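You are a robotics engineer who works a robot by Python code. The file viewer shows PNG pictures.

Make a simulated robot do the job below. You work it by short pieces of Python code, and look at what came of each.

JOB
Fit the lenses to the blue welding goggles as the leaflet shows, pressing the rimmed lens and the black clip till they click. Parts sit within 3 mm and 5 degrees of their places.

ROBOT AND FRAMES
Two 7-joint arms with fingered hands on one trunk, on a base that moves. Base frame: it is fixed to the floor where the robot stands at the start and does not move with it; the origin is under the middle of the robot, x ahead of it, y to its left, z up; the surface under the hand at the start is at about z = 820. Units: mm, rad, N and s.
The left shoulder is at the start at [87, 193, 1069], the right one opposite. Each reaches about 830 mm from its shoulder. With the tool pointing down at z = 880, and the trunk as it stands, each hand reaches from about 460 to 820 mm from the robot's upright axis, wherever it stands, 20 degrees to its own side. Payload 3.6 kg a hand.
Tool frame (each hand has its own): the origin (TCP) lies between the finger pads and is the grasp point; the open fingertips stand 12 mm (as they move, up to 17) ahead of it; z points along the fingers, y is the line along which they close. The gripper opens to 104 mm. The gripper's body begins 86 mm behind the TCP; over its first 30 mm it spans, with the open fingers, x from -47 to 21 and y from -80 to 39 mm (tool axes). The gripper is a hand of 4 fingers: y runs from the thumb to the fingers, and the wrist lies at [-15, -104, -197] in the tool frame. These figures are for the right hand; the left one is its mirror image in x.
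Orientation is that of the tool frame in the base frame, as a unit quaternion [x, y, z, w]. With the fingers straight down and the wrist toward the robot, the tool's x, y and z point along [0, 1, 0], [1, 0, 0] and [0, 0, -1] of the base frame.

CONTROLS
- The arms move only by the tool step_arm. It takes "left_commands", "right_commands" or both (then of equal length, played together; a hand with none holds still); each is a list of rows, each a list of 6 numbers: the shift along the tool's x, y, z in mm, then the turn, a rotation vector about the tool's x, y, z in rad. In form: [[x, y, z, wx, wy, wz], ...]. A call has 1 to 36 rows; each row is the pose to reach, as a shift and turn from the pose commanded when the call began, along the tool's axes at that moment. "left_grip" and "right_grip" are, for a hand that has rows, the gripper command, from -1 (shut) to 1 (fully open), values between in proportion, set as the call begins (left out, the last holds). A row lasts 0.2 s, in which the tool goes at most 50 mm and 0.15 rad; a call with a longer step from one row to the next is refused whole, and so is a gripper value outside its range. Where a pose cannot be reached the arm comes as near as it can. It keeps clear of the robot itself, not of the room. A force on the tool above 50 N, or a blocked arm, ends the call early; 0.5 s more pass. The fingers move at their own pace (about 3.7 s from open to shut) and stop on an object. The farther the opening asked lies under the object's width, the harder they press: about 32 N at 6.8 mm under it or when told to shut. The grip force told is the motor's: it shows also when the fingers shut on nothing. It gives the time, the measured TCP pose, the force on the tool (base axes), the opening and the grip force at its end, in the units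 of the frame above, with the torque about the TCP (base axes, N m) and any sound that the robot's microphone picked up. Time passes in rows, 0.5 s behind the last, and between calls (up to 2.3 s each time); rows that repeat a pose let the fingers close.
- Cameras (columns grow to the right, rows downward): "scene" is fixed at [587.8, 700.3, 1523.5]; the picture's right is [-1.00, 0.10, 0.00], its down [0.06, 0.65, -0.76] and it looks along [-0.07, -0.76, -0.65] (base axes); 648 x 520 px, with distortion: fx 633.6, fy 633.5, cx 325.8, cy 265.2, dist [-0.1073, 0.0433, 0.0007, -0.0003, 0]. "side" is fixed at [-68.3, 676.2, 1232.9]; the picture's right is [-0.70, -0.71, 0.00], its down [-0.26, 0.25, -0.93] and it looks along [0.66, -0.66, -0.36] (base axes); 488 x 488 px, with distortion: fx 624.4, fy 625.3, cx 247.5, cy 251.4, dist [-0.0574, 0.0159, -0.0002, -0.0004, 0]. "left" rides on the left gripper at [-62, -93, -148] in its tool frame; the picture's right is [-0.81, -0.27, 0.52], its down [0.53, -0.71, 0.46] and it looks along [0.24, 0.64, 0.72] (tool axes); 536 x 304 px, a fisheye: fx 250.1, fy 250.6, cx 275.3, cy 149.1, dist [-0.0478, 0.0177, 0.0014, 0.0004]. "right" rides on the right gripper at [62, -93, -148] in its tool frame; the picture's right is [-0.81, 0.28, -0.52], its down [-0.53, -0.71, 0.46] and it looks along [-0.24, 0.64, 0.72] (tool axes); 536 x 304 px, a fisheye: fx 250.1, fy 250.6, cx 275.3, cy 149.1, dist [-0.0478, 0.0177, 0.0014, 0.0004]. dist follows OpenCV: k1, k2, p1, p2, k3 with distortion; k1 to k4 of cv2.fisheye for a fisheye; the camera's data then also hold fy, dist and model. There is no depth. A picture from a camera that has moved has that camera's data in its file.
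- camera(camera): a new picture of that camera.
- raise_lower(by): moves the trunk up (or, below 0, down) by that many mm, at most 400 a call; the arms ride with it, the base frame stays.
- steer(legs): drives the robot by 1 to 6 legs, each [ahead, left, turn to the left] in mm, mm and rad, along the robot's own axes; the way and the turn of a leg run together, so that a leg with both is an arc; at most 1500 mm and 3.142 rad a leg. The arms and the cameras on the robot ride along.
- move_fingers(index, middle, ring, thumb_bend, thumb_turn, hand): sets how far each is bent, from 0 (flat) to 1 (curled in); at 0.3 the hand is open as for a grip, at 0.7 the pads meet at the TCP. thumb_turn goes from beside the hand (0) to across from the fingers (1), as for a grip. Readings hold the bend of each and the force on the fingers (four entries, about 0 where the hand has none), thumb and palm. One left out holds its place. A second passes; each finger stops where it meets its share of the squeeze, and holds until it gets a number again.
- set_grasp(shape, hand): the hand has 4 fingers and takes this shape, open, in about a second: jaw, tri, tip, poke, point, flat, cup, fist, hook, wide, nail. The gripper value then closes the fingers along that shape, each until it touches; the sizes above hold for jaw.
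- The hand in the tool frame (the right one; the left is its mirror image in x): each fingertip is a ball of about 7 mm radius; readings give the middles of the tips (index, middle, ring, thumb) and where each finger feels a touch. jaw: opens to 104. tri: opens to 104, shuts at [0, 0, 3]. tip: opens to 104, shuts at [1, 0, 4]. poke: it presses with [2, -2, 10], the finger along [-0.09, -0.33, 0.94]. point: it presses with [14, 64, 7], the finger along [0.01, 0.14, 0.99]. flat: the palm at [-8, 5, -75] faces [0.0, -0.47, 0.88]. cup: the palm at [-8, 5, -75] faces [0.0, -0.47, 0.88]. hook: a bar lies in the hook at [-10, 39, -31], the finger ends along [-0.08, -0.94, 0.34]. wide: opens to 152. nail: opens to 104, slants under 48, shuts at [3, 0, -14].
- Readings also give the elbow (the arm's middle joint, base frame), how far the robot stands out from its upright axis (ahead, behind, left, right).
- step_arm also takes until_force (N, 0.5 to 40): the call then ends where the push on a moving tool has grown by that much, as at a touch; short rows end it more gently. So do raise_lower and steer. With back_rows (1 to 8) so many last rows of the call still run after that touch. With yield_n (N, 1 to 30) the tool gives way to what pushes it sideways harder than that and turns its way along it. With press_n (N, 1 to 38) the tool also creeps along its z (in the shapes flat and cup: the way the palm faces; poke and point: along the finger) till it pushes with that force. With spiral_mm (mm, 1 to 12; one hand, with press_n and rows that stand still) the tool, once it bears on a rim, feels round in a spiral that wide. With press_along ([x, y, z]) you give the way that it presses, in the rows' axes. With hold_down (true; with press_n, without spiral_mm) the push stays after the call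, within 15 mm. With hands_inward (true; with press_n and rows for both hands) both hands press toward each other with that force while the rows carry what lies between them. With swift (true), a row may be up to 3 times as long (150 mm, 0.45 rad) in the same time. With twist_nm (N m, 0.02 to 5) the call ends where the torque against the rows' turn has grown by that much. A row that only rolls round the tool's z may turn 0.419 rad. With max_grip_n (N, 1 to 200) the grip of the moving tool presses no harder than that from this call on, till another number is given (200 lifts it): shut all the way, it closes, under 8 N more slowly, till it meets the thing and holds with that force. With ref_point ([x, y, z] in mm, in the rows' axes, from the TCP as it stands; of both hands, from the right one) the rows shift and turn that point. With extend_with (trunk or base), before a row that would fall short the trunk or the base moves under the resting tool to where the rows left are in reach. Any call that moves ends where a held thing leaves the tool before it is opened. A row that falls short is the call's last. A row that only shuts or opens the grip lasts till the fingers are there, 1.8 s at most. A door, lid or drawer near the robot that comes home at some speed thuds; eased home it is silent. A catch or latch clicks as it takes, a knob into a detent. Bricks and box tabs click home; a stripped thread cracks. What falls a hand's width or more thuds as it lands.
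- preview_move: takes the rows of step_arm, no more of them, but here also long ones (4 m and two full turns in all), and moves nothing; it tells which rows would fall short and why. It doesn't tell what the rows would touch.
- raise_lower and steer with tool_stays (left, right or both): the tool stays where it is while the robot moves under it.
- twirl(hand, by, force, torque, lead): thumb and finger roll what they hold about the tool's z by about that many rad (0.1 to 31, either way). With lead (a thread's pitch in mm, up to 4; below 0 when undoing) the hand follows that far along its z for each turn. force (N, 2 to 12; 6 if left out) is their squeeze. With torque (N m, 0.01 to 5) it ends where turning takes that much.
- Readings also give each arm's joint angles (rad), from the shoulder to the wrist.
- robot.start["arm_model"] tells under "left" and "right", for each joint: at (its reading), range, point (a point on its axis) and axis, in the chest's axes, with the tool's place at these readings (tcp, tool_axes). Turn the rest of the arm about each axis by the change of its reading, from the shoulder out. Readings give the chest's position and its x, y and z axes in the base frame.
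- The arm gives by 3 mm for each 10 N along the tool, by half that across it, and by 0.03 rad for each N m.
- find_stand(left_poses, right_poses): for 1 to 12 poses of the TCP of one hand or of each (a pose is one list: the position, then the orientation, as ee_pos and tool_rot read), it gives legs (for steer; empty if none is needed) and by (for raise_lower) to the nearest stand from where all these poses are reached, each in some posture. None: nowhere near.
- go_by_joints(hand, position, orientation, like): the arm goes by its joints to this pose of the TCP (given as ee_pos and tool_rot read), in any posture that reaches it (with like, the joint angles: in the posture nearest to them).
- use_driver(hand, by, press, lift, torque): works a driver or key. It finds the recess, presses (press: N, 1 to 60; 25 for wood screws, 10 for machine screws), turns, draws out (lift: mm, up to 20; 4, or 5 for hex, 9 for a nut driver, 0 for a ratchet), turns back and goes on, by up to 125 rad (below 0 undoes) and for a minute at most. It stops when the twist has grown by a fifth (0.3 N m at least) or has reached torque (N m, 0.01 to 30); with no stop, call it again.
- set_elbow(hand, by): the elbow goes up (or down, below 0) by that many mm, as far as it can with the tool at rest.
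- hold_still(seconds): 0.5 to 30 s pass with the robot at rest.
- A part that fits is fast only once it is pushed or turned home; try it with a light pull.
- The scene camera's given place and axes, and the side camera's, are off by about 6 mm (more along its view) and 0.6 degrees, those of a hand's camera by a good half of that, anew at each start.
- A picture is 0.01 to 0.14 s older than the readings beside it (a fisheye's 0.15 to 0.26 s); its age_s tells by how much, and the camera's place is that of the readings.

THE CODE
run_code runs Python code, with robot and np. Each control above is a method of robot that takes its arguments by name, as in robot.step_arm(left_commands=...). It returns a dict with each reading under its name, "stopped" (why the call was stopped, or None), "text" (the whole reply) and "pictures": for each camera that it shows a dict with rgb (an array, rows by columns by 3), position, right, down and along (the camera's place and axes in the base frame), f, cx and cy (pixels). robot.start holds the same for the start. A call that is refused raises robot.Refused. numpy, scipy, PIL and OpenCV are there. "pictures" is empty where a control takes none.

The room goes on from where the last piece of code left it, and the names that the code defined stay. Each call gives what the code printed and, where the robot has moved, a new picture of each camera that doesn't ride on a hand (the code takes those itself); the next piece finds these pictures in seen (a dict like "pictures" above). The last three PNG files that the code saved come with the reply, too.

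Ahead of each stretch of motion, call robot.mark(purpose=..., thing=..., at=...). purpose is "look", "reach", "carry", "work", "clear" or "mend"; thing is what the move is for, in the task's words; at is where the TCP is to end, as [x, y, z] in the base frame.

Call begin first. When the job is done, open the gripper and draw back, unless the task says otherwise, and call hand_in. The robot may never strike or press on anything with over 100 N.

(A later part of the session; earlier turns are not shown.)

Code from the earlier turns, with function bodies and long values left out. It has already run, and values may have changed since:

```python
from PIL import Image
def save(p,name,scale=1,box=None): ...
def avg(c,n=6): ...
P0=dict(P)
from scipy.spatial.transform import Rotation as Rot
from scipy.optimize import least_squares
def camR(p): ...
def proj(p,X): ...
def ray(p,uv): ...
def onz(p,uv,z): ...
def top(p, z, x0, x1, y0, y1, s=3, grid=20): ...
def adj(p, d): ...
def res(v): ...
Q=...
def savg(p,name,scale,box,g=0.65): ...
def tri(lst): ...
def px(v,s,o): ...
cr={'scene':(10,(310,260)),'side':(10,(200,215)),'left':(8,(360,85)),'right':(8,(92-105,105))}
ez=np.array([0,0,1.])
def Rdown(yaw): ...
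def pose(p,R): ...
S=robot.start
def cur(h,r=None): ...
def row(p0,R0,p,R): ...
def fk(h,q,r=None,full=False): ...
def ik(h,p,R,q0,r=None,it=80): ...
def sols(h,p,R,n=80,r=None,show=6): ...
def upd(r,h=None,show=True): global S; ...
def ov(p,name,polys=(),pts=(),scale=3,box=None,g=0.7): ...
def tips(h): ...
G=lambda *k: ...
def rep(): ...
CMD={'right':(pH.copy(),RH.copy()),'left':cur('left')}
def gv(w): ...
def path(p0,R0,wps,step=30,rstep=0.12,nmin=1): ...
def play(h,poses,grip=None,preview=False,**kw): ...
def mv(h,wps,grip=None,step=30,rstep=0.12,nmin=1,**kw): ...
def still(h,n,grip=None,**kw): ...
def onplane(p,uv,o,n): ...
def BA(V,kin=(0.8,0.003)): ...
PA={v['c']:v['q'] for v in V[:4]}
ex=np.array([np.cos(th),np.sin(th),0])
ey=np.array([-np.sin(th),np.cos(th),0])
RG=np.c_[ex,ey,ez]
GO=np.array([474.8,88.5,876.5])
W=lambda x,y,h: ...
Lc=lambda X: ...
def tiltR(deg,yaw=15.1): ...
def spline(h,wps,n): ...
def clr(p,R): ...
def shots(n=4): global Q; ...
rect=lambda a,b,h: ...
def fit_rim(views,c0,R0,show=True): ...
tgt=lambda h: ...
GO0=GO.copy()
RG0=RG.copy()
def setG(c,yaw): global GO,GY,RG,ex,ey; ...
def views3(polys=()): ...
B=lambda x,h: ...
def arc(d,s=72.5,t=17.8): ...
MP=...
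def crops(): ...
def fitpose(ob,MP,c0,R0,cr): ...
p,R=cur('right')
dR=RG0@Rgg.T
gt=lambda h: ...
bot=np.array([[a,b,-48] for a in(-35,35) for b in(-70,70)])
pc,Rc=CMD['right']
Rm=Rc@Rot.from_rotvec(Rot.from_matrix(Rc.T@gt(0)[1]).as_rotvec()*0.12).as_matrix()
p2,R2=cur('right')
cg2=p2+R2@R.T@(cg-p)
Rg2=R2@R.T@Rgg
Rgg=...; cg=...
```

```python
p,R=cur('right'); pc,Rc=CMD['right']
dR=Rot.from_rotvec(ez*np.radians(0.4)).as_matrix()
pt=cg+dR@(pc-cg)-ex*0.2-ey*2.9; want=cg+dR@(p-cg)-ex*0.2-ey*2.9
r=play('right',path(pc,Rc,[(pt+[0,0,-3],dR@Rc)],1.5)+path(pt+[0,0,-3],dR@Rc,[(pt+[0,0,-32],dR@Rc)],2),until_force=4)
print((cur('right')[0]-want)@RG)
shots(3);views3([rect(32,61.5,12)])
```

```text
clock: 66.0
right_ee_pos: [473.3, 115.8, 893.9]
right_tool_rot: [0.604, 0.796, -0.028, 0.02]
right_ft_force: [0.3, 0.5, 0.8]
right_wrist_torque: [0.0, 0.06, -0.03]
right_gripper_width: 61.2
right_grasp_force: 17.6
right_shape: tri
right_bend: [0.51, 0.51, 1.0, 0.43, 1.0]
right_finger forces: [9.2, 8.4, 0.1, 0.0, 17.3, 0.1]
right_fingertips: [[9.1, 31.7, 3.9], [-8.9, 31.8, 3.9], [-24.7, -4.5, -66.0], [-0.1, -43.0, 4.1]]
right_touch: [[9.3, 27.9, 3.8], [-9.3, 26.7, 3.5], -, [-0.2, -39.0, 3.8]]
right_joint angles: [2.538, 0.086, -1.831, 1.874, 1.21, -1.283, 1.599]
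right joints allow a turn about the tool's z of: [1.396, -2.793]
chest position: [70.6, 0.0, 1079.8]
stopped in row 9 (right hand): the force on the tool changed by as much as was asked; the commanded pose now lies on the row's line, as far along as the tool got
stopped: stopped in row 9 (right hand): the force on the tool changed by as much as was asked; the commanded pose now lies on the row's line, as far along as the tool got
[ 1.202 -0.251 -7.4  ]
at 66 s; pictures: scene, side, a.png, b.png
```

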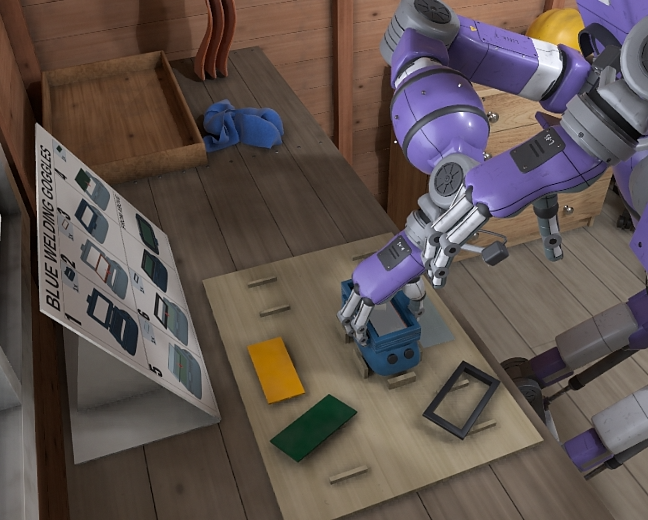

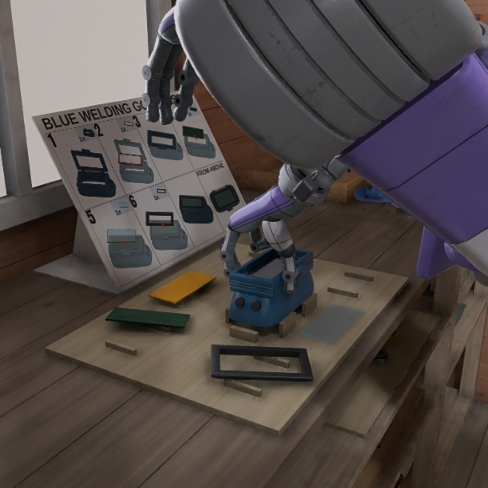

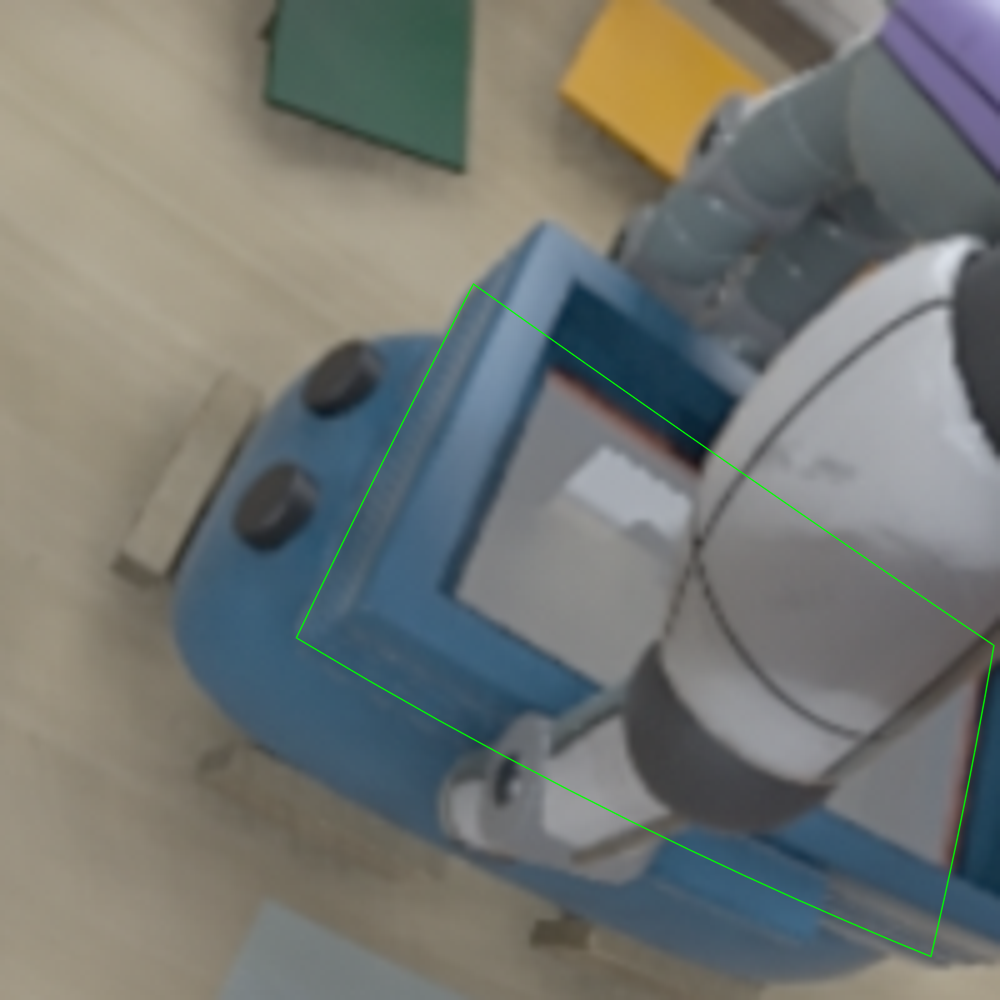

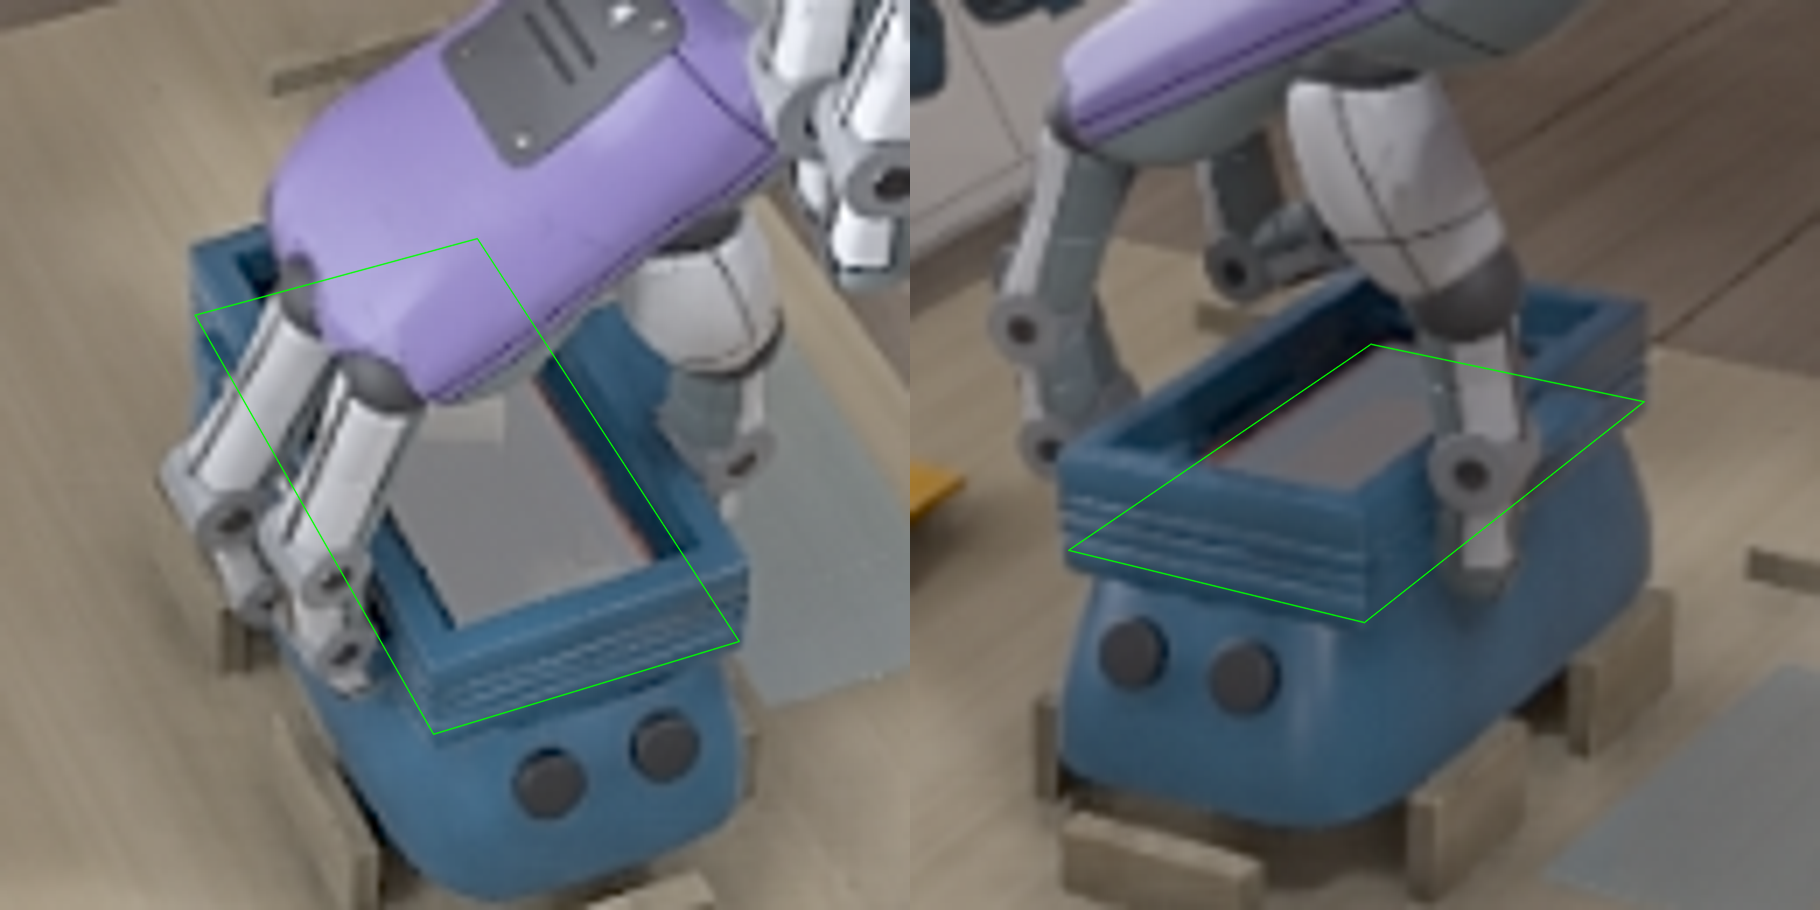

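```python
cg,Rgg=fitpose(dict(scene=dict(oFR=(187,246),iFR=(234,257),iNL=(692,549),iFL=(451,628),vF=(549,784),vN=(664,747)),side=dict(oFL=(1060,455),oNR=(1649,300),iNR=(1603,306),iNL=(1347,491),iFL=(1097,449),vF=(1133,653),vN=(1244,679))),MP,GO,RG,crops())
print(Lc(np.array([[a,b,-48] for a in(-35,35) for b in(-45,45)])@Rgg.T+cg))
# cleats, from the first pictures (bottom corners on the board)
for c,us in dict(scene=[(360,835),(388,828),(545,1190),(580,1178),(1090,1015),(1118,1005)],side=[(795,1225),(828,1232),(1025,1018),(1052,1022),(262,1080),(290,1087)]).items():
    print(c,Lc(onz(PA[c],[px(u,*cr[c]) for u in us],828.5)).round(1).tolist())
a=savg(Q['scene'],'b.png',10,(335,310,430,395)); b=savg(Q['side'],'b.png',10,(215,262,325,347))
Image.fromarray(np.hstack([np.array(a),np.array(b)])).save('b.png')
savg(Q['right'],'a.png',5,(150,130,400,304),0.6);
```

```text
rms 0.46 shift [ 0.434  0.6   21.172] deg [-0.185  2.583 -0.394]
[[-36.999 -44.303 -25.05 ]
 [-36.387  45.694 -25.354]
 [ 32.928 -44.79  -28.204]
 [ 33.54   45.208 -28.508]]
scene [[43.3, -16.4, -48.0], [39.0, -16.2, -48.0], [43.7, 54.0, -48.0], [38.3, 53.8, -48.0], [-40.6, 53.3, -48.0], [-45.1, 53.1, -48.0]]
side [[-38.5, 53.2, -48.0], [-43.2, 52.7, -48.0], [-39.0, -16.7, -48.0], [-42.8, -17.5, -48.0], [44.8, 53.7, -48.0], [40.3, 53.5, -48.0]]
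at 66 s; pictures: a.png
```

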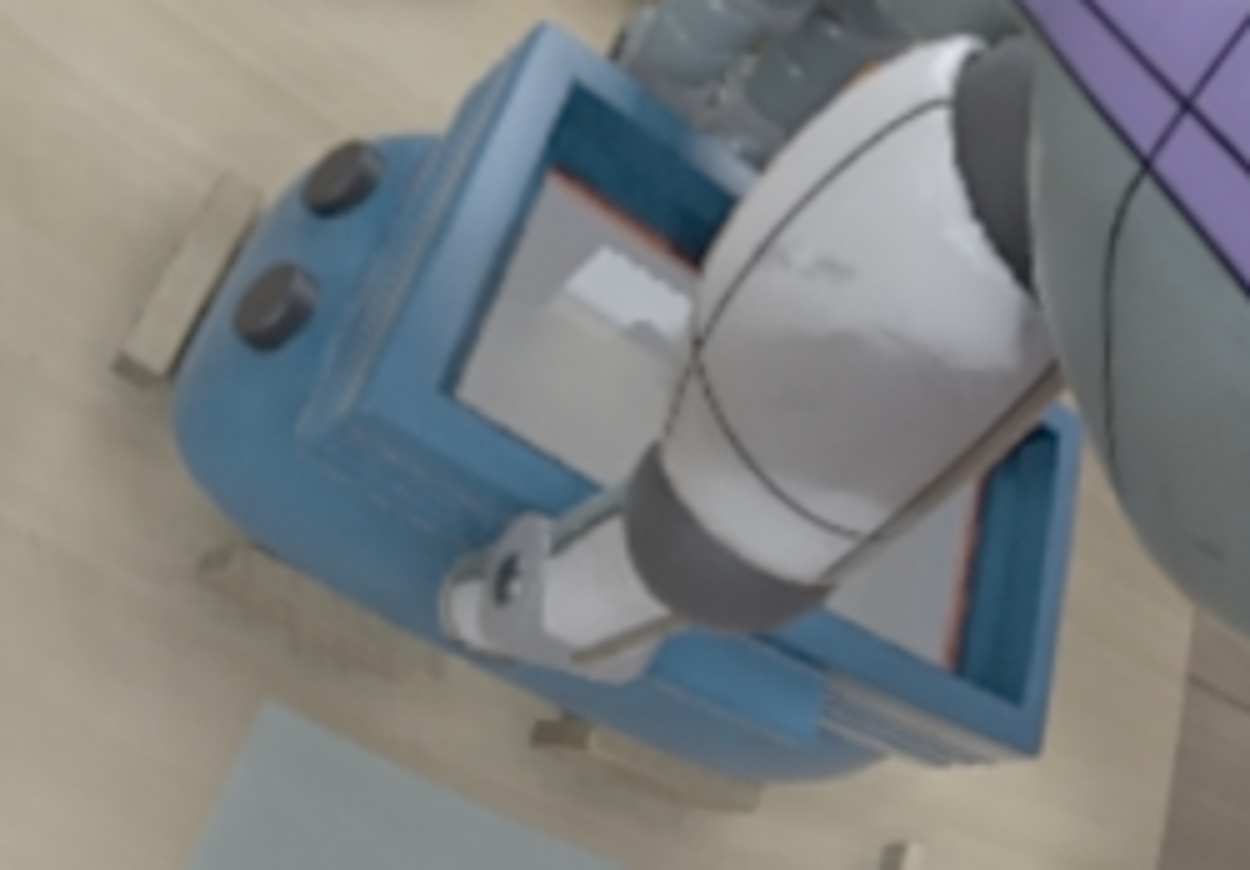

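```python
pc,Rc=CMD['right']
dR=Rot.from_rotvec(ez*np.radians(0.4)-ey*np.radians(1.2)).as_matrix()
pt=cg+dR@(pc-cg)+ex*0.3-ey*0.4
r=play('right',path(pc,Rc,[(pt+[0,0,1.2],dR@Rc)],1.5,nmin=2)+path(pt+[0,0,1.2],dR@Rc,[(pt+[0,0,-24],dR@Rc)],2),until_force=4)
shots(3);views3([rect(32,61.5,12)])
```

```text
clock: 69.7
right_ee_pos: [473.0, 115.0, 871.4]
right_tool_rot: [0.6, 0.799, -0.018, 0.025]
right_ft_force: [0.2, 0.4, 0.4]
right_wrist_torque: [0.07, -0.04, 0.04]
right_gripper_width: 58.0
right_grasp_force: 18.2
right_shape: tri
right_bend: [0.51, 0.52, 1.0, 0.45, 0.99]
right_finger forces: [8.7, 8.9, 0.1, 0.0, 17.4, 0.0]
right_fingertips: [[7.5, 31.9, 4.0], [-9.3, 30.9, 3.7], [-24.7, -4.5, -66.0], [0.7, -43.8, 2.7]]
right_touch: [[9.1, 26.3, 3.9], [-9.9, 27.2, 3.9], -, [-1.0, -39.2, 1.8]]
right_joint angles: [2.498, 0.084, -1.864, 1.901, 1.121, -1.272, 1.648]
right joints allow a turn about the tool's z of: [1.396, -2.967]
chest position: [70.7, 0.0, 1079.8]
stopped in row 15 (right hand): the force on the tool changed by as much as was asked; the commanded pose now lies on the row's line, as far along as the tool got
stopped: stopped in row 15 (right hand): the force on the tool changed by as much as was asked; the commanded pose now lies on the row's line, as far along as the tool got
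at 70 s; pictures: scene, side, a.png, b.png
```

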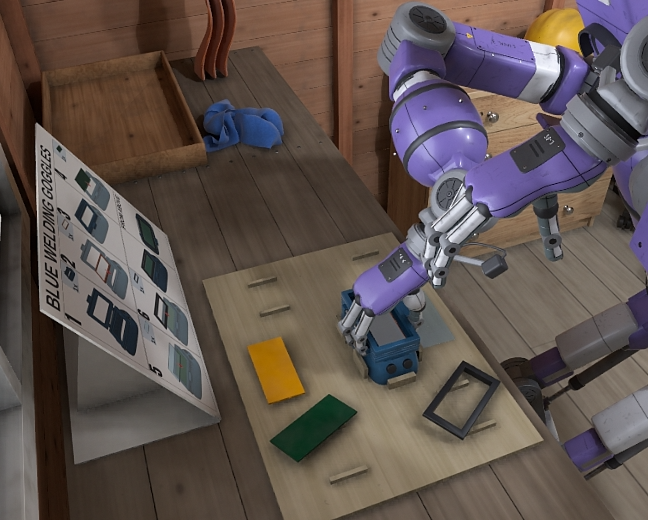

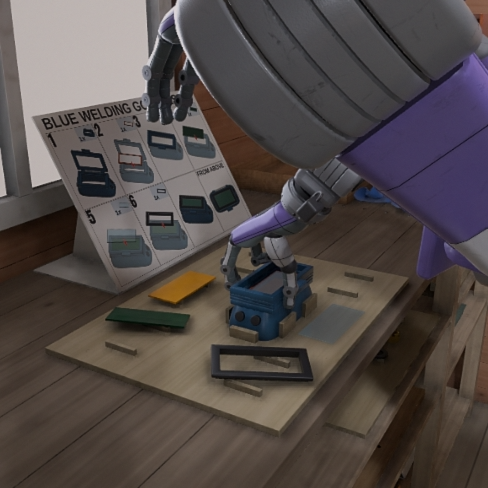

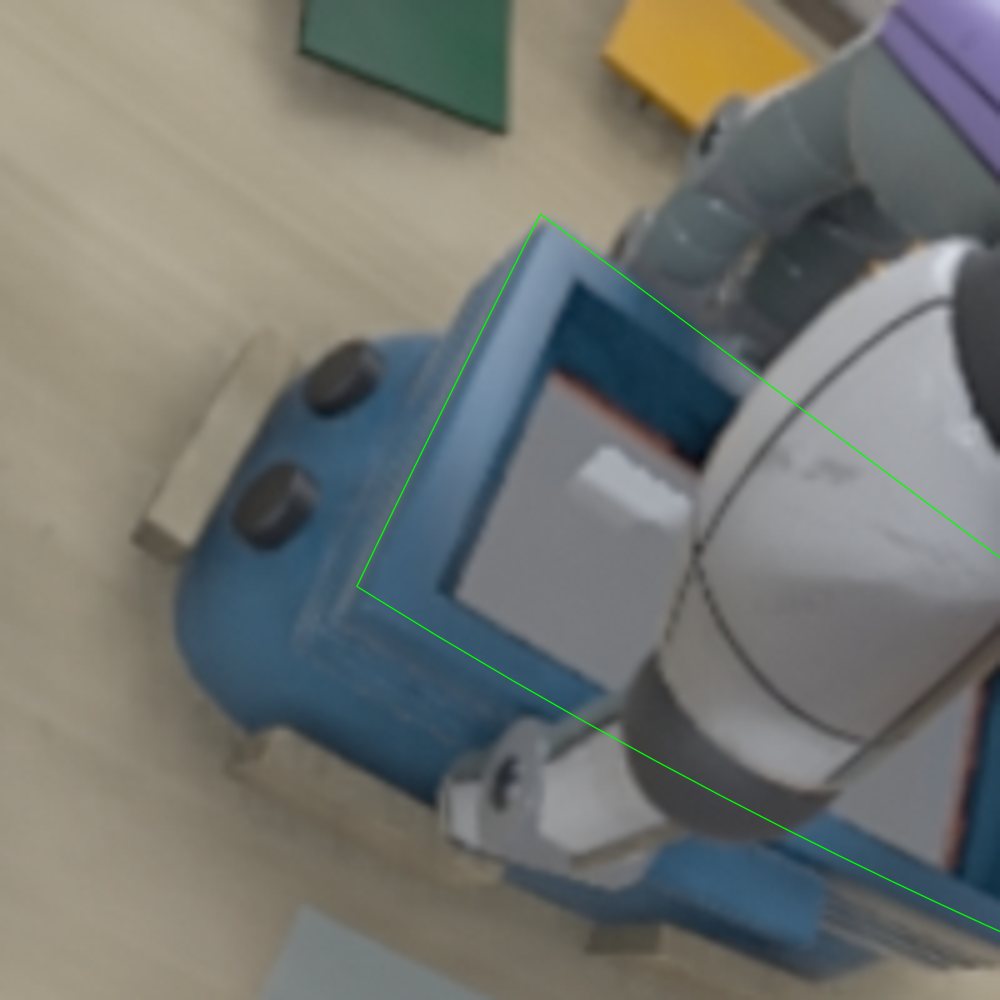

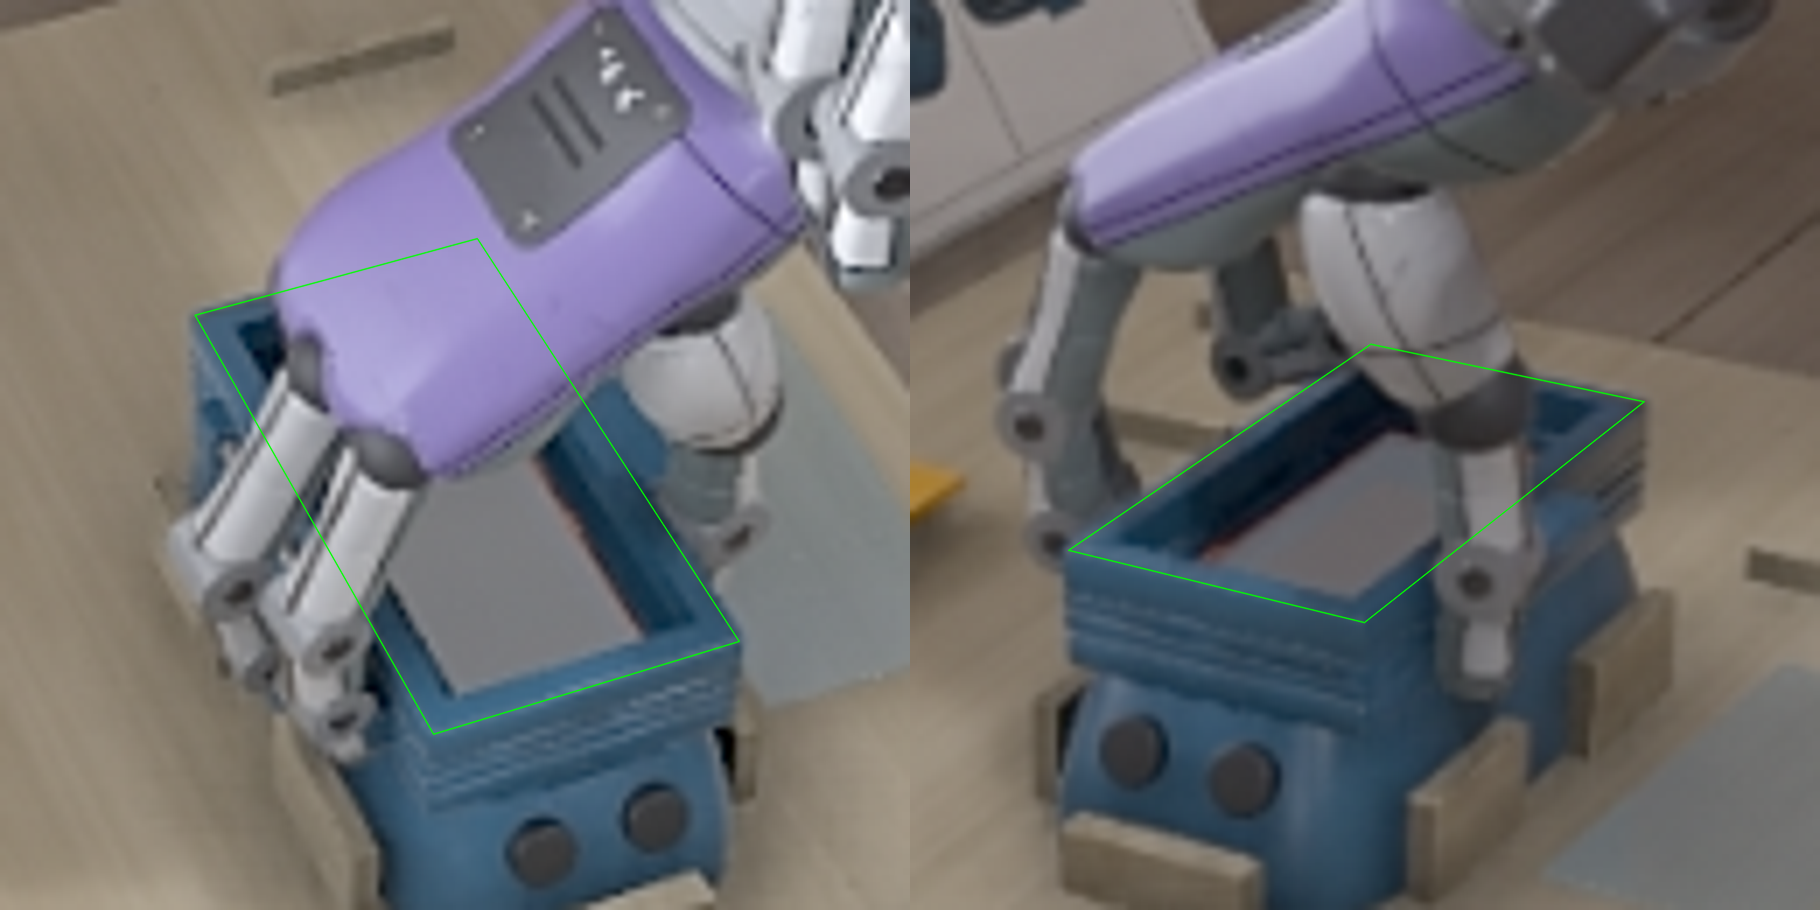

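```python
robot.mark(purpose='clear',thing='blue welding goggles',at=[470,110,935])
pc,Rc=CMD['right']
r=play('right',[(pc,Rc)]*5+path(pc,Rc,[(pc+[0,0,55],Rc)],14),gv(84),max_grip_n=200)
def frame(far,right,near,left):
    # returns centre and the tool's axes for a pinch across the narrow way (y toward the far-right long edge)
    c=(far+right+near+left)/4; x=(far-right)+(left-near); y=(far-left)+(right-near)
    x/=np.linalg.norm(x); y-=x*(x@y); y/=np.linalg.norm(y); return c,np.c_[x,y,np.cross(x,y)]
cG,RGr=frame(*G('G1','G2','G3','G4'));print(cG,RGr)
hovG=cG-RGr[:,2]*70
robot.mark(purpose='reach',thing='green lens',at=(cG+RGr[:,2]*7.7).round(1).tolist())
r=upd(robot.set_grasp(shape='nail',hand='left'),'left',False)
pl=spline('left',[([520,250,1030],Rdown(-25)),(hovG,RGr)],14)
pr=spline('right',[([445,-130,975],Rdown(20))],11);pr+=[pr[-1]]*3
def both(pl,pr,preview=False,**kw):
    a=dict(left_commands=[row(*CMD['left'],*w) for w in pl],right_commands=[row(*CMD['right'],*w) for w in pr])
    if preview: t=robot.preview_move(**a)['text'];print(t); return t
    r=upd(robot.step_arm(**a,**kw)); print(r['stopped'])
    for h,w in (('left',pl),('right',pr)): CMD[h]=cur(h) if r['stopped'] else (np.array(w[-1][0],float),w[-1][1])
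    return r
ext=[(cG,RGr),(hovG,RGr),(W(0,0,30),Rdown(15)),(W(0,0,5),Rdown(15))]
t=both(pl+ext,pr+[pr[-1]]*4,True)
if 'short' not in t: r=both(pl,pr,left_grip=gv(56))
shots(4)
ov(Q['left'],'a.png',[G('G1','G2','G3','G4'),rect(32,61.5,12),G('FL','FR','NR','NL')],tips('left'));
```

```text
clock: 72.8
right_ee_pos: [472.5, 112.2, 927.5]
right_tool_rot: [0.601, 0.799, -0.018, 0.027]
right_ft_force: [0.4, 0.3, -0.3]
right_wrist_torque: [0.03, -0.03, 0.0]
right_gripper_width: 81.5
right_grasp_force: 0.0
right_shape: tri
right_bend: [0.38, 0.38, 0.95, 0.39, 0.98]
right_finger forces: [0.0, 0.0, 0.0, 0.1, 0.0, 0.0]
right_fingertips: [[9.1, 48.7, 4.2], [-8.7, 49.0, 3.6], [-25.0, -7.5, -55.9], [1.0, -50.1, 2.8]]
right_joint angles: [2.585, 0.117, -1.773, 1.888, 1.251, -1.312, 1.56]
right joints allow a turn about the tool's z of: [1.571, -2.793]
chest position: [70.1, 0.4, 1079.0]
stopped: None
[577.731 229.321 838.693] [[ 0.751  0.659 -0.035]
 [ 0.657 -0.74   0.146]
 [ 0.071 -0.133 -0.989]]
every row is in reach
left fingertips at the last pose, as now bent (base frame): [[532.0, 102.0, 879.0], [471.0, 95.0, 925.0], [462.0, 109.0, 934.0], [419.0, 72.0, 880.0]]
right fingertips at the last pose, as now bent (base frame): [[488.0, -104.0, 971.0], [494.0, -121.0, 971.0], [447.0, -155.0, 1030.0], [397.0, -146.0, 972.0]]
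clock: 77.0
left_ee_pos: [581.7, 217.9, 908.1]
left_tool_rot: [0.933, 0.352, 0.009, -0.073]
left_ft_force: [0.4, -0.4, -0.3]
left_wrist_torque: [-0.01, 0.01, -0.01]
left_gripper_width: 56.2
left_grasp_force: 0.1
left_shape: nail
left_bend: [0.53, 0.93, 0.95, 0.38, 1.0]
left_finger forces: [0.0, 0.1, 0.0, 0.0, 0.0, 0.1]
left_fingertips: [[-0.2, 35.1, -8.2], [9.0, -3.3, -48.1], [25.2, -6.5, -55.4], [0.6, -36.1, -8.7]]
left_joint angles: [-0.346, 2.309, 0.817, 1.63, 2.075, -0.792, -0.339]
right_ee_pos: [445.2, -128.9, 976.3]
right_tool_rot: [0.575, 0.818, 0.001, 0.0]
right_ft_force: [-0.3, 0.2, 0.2]
right_wrist_torque: [0.01, -0.02, -0.02]
right_gripper_width: 81.5
right_grasp_force: 0.0
right_shape: tri
right_bend: [0.38, 0.38, 0.95, 0.39, 0.98]
right_finger forces: [0.0, 0.0, 0.0, 0.0, 0.0, 0.0]
right_fingertips: [[9.1, 48.7, 4.2], [-8.7, 49.0, 3.6], [-25.0, -7.5, -55.9], [1.0, -50.1, 2.8]]
right_joint angles: [2.595, 1.052, -1.62, 2.356, 1.401, -1.286, 1.028]
left joints allow a turn about the tool's z of: [1.047, -1.92]
right joints allow a turn about the tool's z of: [2.269, -3.84]
chest position: [70.2, 0.5, 1078.8]
None
at 77 s; pictures: scene, side, a.png
```

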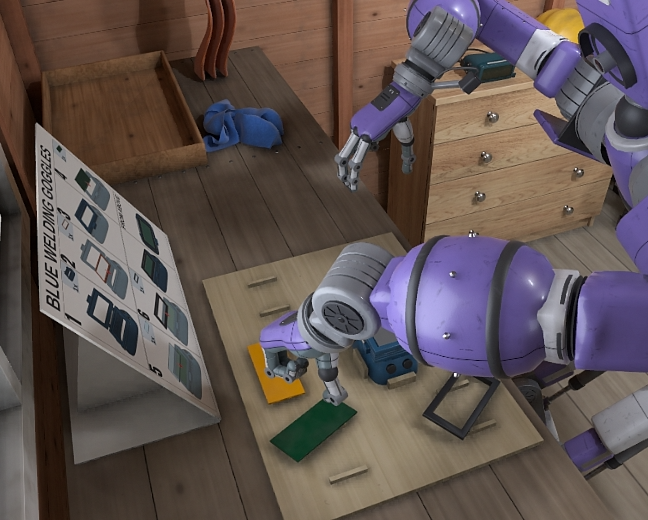

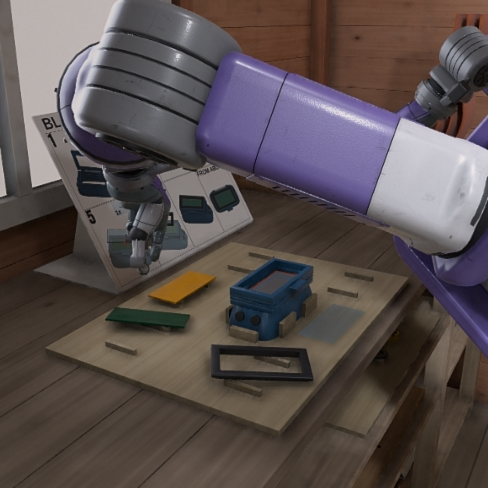

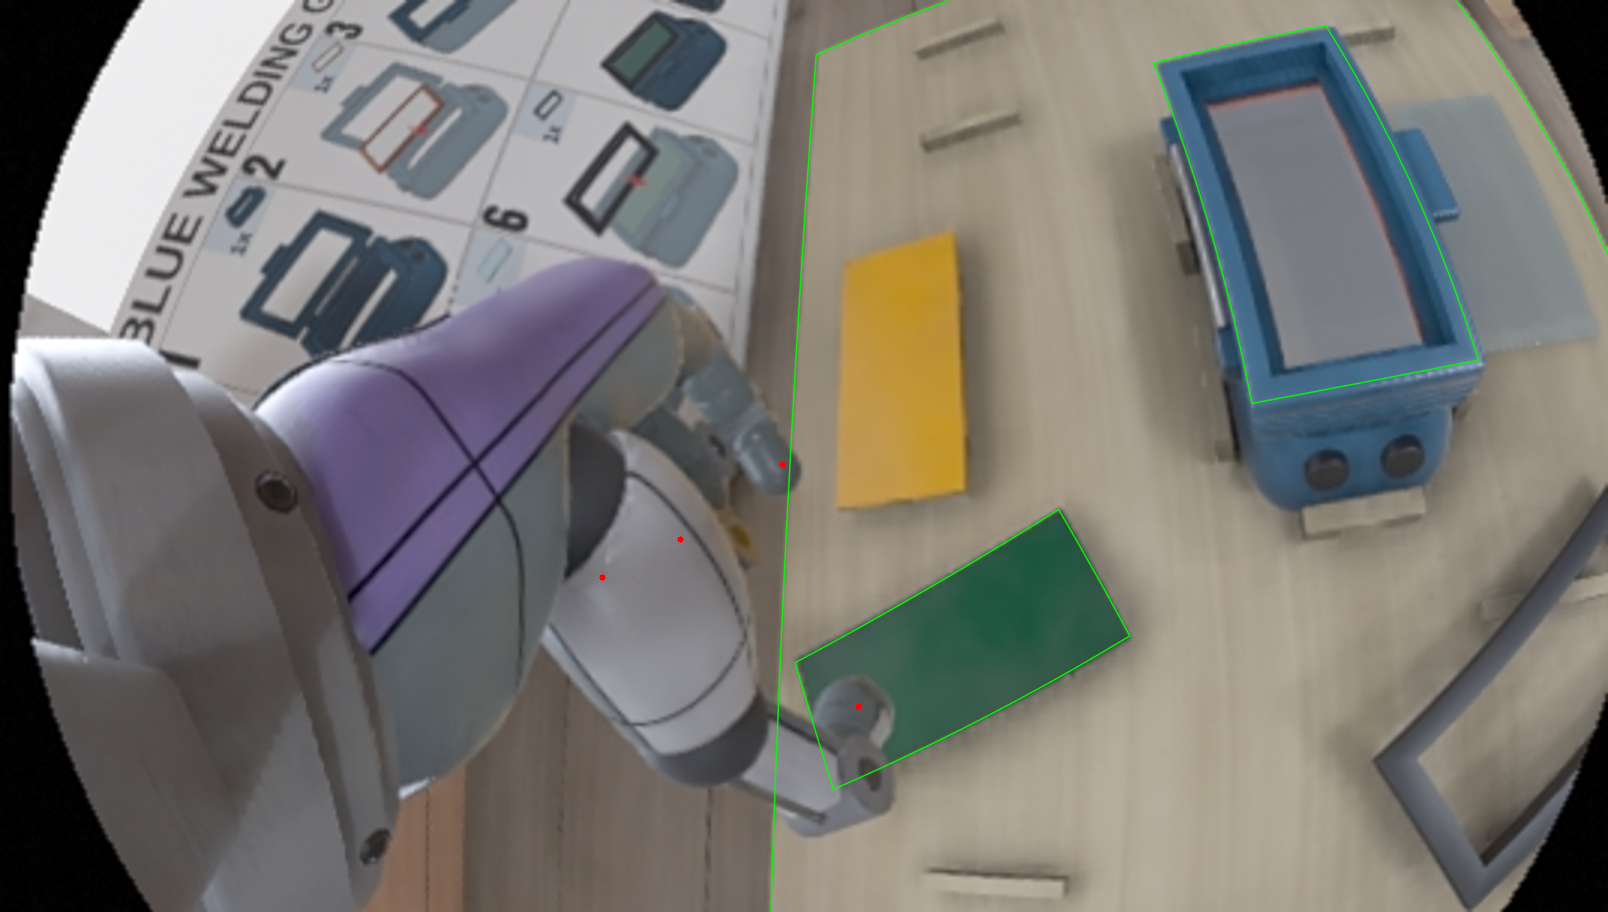

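```python
Qh=dict(Q)
off=CMD['left'][0]-cur('left')[0];print(off)
r=mv('left',[(cG-RGr[:,2]*10+off*0.7,RGr)],step=15)
off=CMD['left'][0]-cur('left')[0];print(off)
r=mv('left',[(cG+RGr[:,2]*3+off,RGr)],step=3,until_force=2)
shots(3);p,R=cur('left');print(R.T@(cG-p))
ov(Q['left'],'a.png',[G('G1','G2','G3','G4')],tips('left'),5,(200,100,420,300));savg(Q['side'],'b.png',8,(90,260,210,350));
```

```text
[-1.533  1.196 -0.201]
clock: 78.5
left_ee_pos: [576.1, 227.5, 848.5]
left_tool_rot: [0.933, 0.353, 0.009, -0.073]
left_ft_force: [-0.2, 0.3, 0.2]
left_wrist_torque: [-0.01, -0.02, -0.02]
left_gripper_width: 56.2
left_grasp_force: 0.1
left_shape: nail
left_bend: [0.53, 0.93, 0.95, 0.38, 1.0]
left_finger forces: [0.0, 0.0, 0.1, 0.1, 0.0, 0.0]
left_fingertips: [[-0.2, 35.1, -8.2], [9.0, -3.3, -48.1], [25.2, -6.5, -55.4], [0.6, -36.1, -8.7]]
left_joint angles: [-0.44, 2.283, 0.766, 1.663, 2.002, -0.661, -0.335]
left joints allow a turn about the tool's z of: [1.222, -0.175]
chest position: [70.2, 0.4, 1078.8]
stopped: None
[ 0.906  1.198 -0.062]
clock: 79.9
left_ee_pos: [577.3, 227.8, 836.6]
left_tool_rot: [0.933, 0.352, 0.009, -0.073]
left_ft_force: [1.1, 1.2, 0.3]
left_wrist_torque: [-0.02, -0.04, 0.0]
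left_gripper_width: 56.2
left_grasp_force: 0.1
left_shape: nail
left_bend: [0.53, 0.93, 0.95, 0.38, 1.0]
left_finger forces: [0.0, 0.0, 0.1, 0.1, 0.0, 0.0]
left_fingertips: [[-0.2, 35.1, -8.2], [9.0, -3.3, -48.1], [25.2, -6.5, -55.4], [0.6, -36.1, -8.7]]
left_joint angles: [-0.471, 2.286, 0.766, 1.648, 2.0, -0.641, -0.349]
left joints allow a turn about the tool's z of: [1.047, -0.175]
chest position: [70.2, 0.4, 1078.8]
stopped: None
[ 1.464 -1.116 -1.868]
at 80 s; pictures: scene, side, a.png, b.png
```

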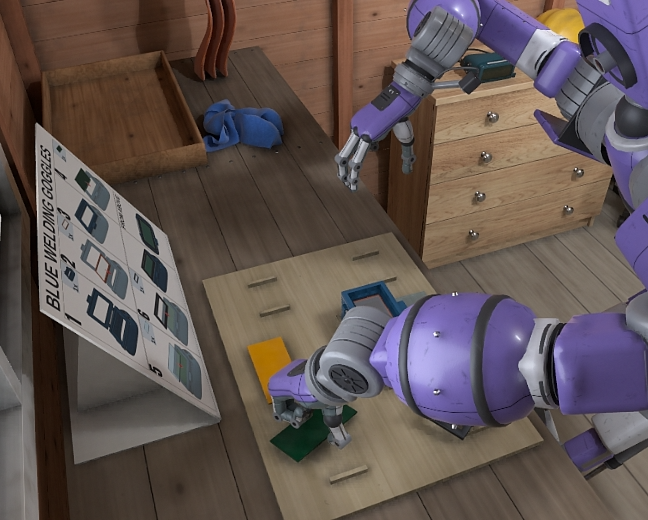

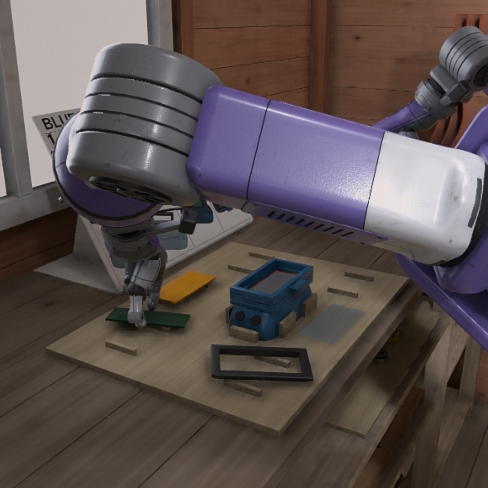

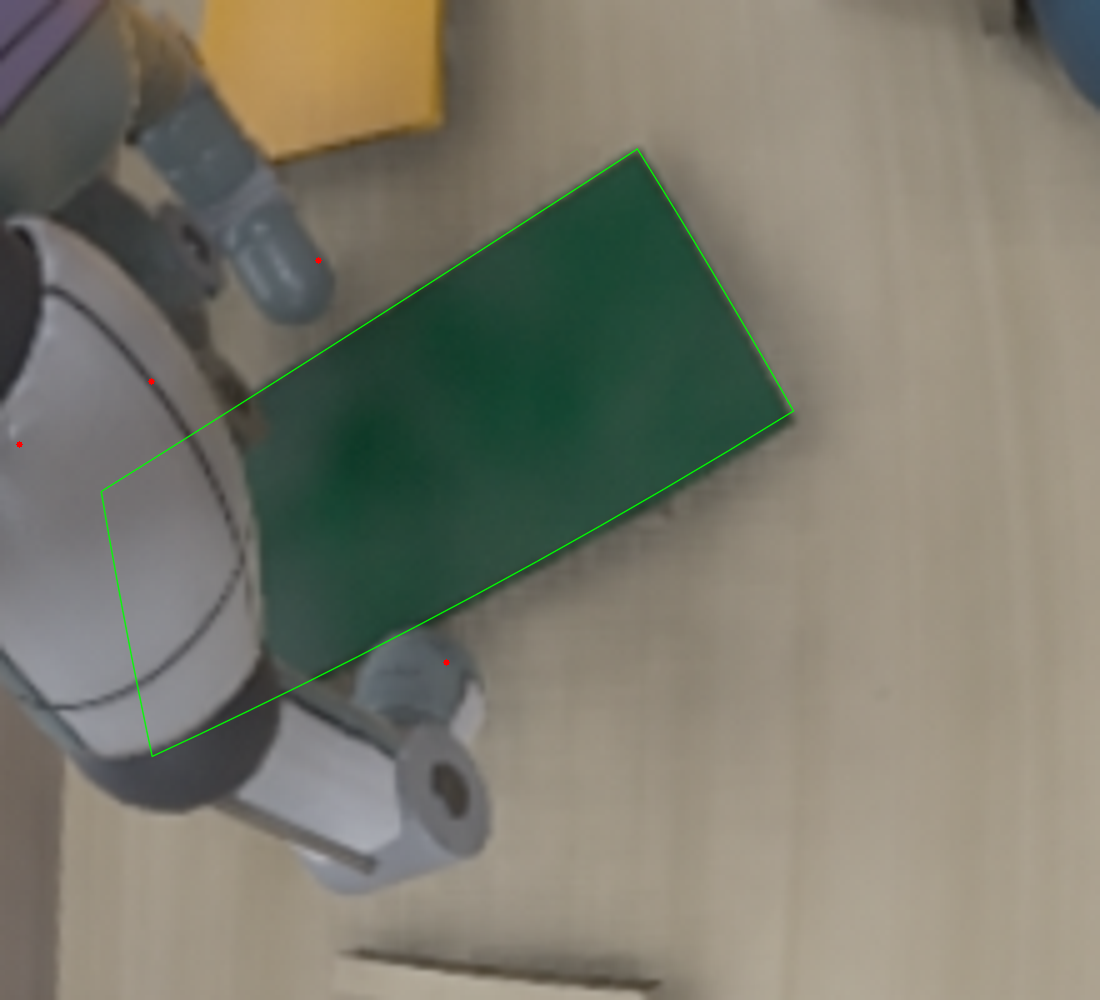

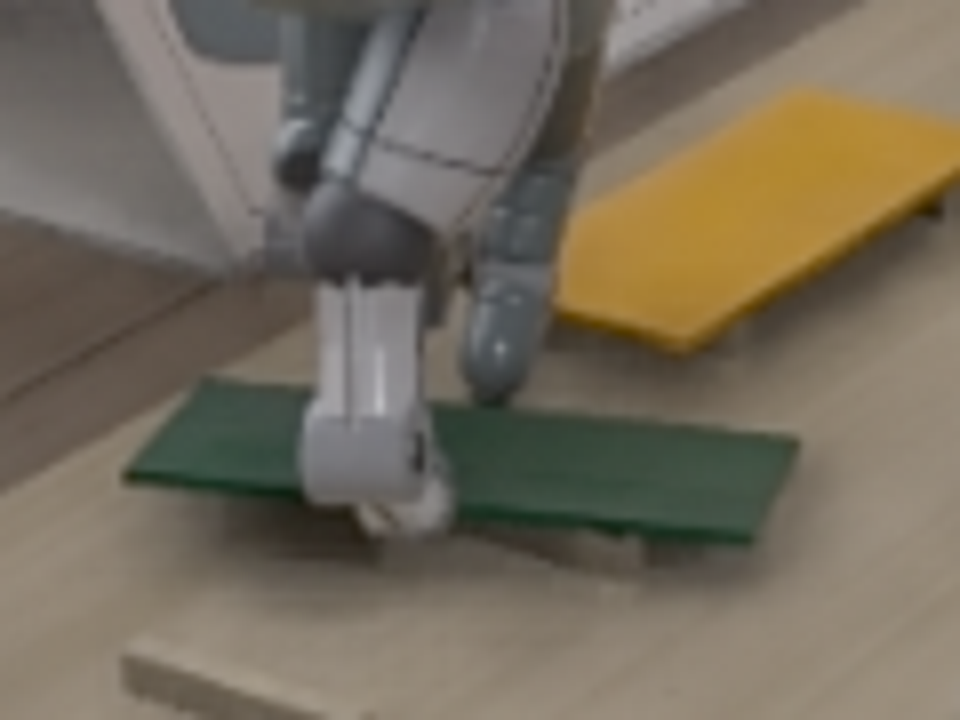

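```python
r=robot.camera(camera='left');print([k for k in r]);
for k in r:
    if k.startswith('left'): print(k,r[k])
q=r['pictures']['left'];print(q['position'],R.T@(q['position']-p))
p0,R0=cur('left',robot.start);print(R0.T@(P0['left']['position']-p0), Rot.from_matrix(camR(q)@R@(camR(P0['left'])@R0).T).as_rotvec())
print(R.T@(Q['left']['position']-p))
```

```text
['stopped', 'text', 'taken', 'pictures']
[475.2 238.1 990.1] [ -59.555  -94.788 -146.837]
[ -61.394  -92.606 -145.856] [ 0.001  0.003 -0.001]
[ -58.483  -94.796 -148.409]
at 80 s; pictures: none, as the robot has not moved
```

```python
HE={h:(cur(h,robot.start)[1].T@(P0[h]['position']-cur(h,robot.start)[0]),camR(P0[h])@cur(h,robot.start)[1]) for h in ['left','right']}
def now(h):
    q=robot.camera(camera=h)['pictures'][h]; R=camR(q).T@HE[h][1]; return q['position']-R@HE[h][0],R
for i in range(2):
    p,R=now('left');print(p,R.T@(cG-p),CMD['left'][0])
shots(3)
ov(Q['left'],'a.png',[G('G1','G2','G3','G4')],np.array(S['left_fingertips'])@R.T+p,5,(200,100,420,300));
```

```text
[577.746 230.894 838.273] [-1.013  1.101 -0.642] [578.533 230.958 835.665]
[577.746 230.894 838.273] [-1.013  1.101 -0.642] [578.533 230.958 835.665]
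at 80 s; pictures: a.png
```

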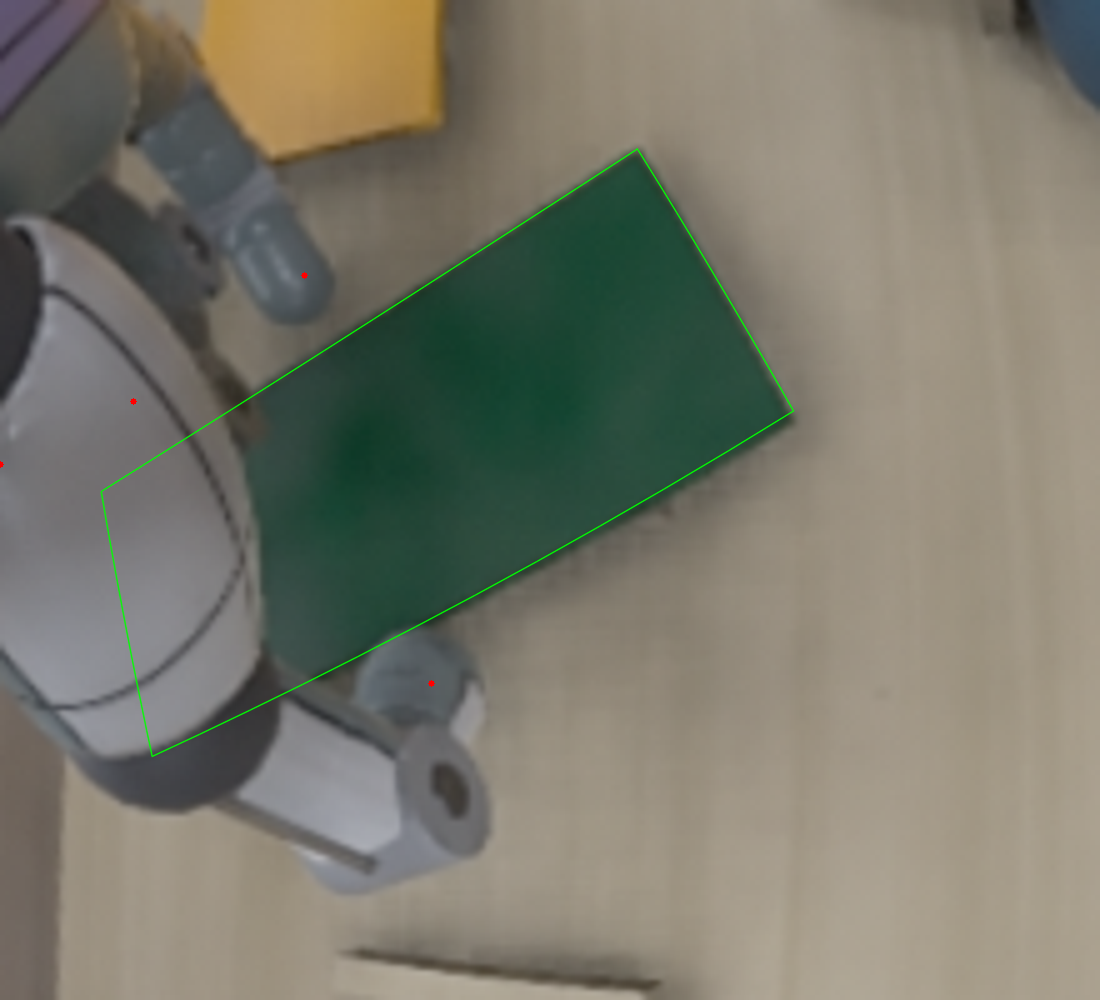

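```python
HE['left']=(np.array([-62,-93,-148.]),HE['left'][1]);HE['right']=(np.array([62,-93,-148.]),HE['right'][1])
pc,Rc=CMD['left']; z=Rc[:,2]
r=play('left',[(pc+z*d,Rc) for d in (0,0.5,2,3.5,4.8)],gv(50),max_grip_n=8)
p,R=now('left');print(R.T@(cG-p),R.T@(cG-cur('left')[0]))
r=still('left',3,-1,max_grip_n=7)
shots(3);p,R=now('left');print(R.T@(cG-p))
ov(Q['left'],'a.png',[G('G1','G2','G3','G4')],np.array(S['left_fingertips'])@R.T+p,5,(200,100,420,300));ov(Q['side'],'b.png',[G('G1','G2','G3','G4')],[],8,(90,260,210,350));
```

```text
clock: 81.7
left_ee_pos: [579.0, 231.2, 832.5]
left_tool_rot: [0.933, 0.352, 0.009, -0.073]
left_ft_force: [-0.2, 0.8, 0.3]
left_wrist_torque: [0.01, -0.01, -0.03]
left_gripper_width: 49.9
left_grasp_force: 0.1
left_shape: nail
left_bend: [0.58, 0.93, 0.95, 0.38, 1.0]
left_finger forces: [0.0, 0.0, 0.0, 0.0, 0.0, 0.0]
left_fingertips: [[-0.6, 32.0, -13.4], [9.6, -3.8, -47.2], [25.2, -6.5, -55.4], [0.1, -33.3, -12.9]]
left_joint angles: [-0.483, 2.286, 0.766, 1.641, 1.998, -0.634, -0.356]
left joints allow a turn about the tool's z of: [1.047, -0.175]
chest position: [70.2, 0.4, 1078.8]
stopped: None
[-2.651  0.955 -5.887] [-1.735 -0.244 -6.358]
clock: 85.5
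left_ee_pos: [578.9, 231.0, 832.3]
left_tool_rot: [0.933, 0.352, 0.009, -0.073]
left_ft_force: [0.1, 0.9, 0.8]
left_mean force: [0.06, 0.01, 0.79]
left_wrist_torque: [0.01, 0.0, -0.04]
left_gripper_width: 0.0
left_grasp_force: 7.6
left_shape: nail
left_bend: [0.78, 0.98, 0.99, 1.0, 1.0]
left_finger forces: [0.1, 0.0, 0.0, 0.1, 0.1, 0.1]
left_fingertips: [[-5.7, 0.0, -15.7], [8.2, -3.7, -53.6], [24.8, -5.8, -61.9], [-3.7, -11.4, -17.0]]
left_joint angles: [-0.483, 2.286, 0.766, 1.642, 1.998, -0.632, -0.356]
left joints allow a turn about the tool's z of: [1.222, -0.175]
chest position: [70.1, 0.4, 1078.8]
stopped in row 3 (left hand): the held thing left the tool; the commanded pose is now the measured one
stopped: stopped in row 3 (left hand): the held thing left the tool; the commanded pose is now the measured one
[-2.393  0.945 -6.164]
at 86 s; pictures: scene, side, a.png, b.png
```

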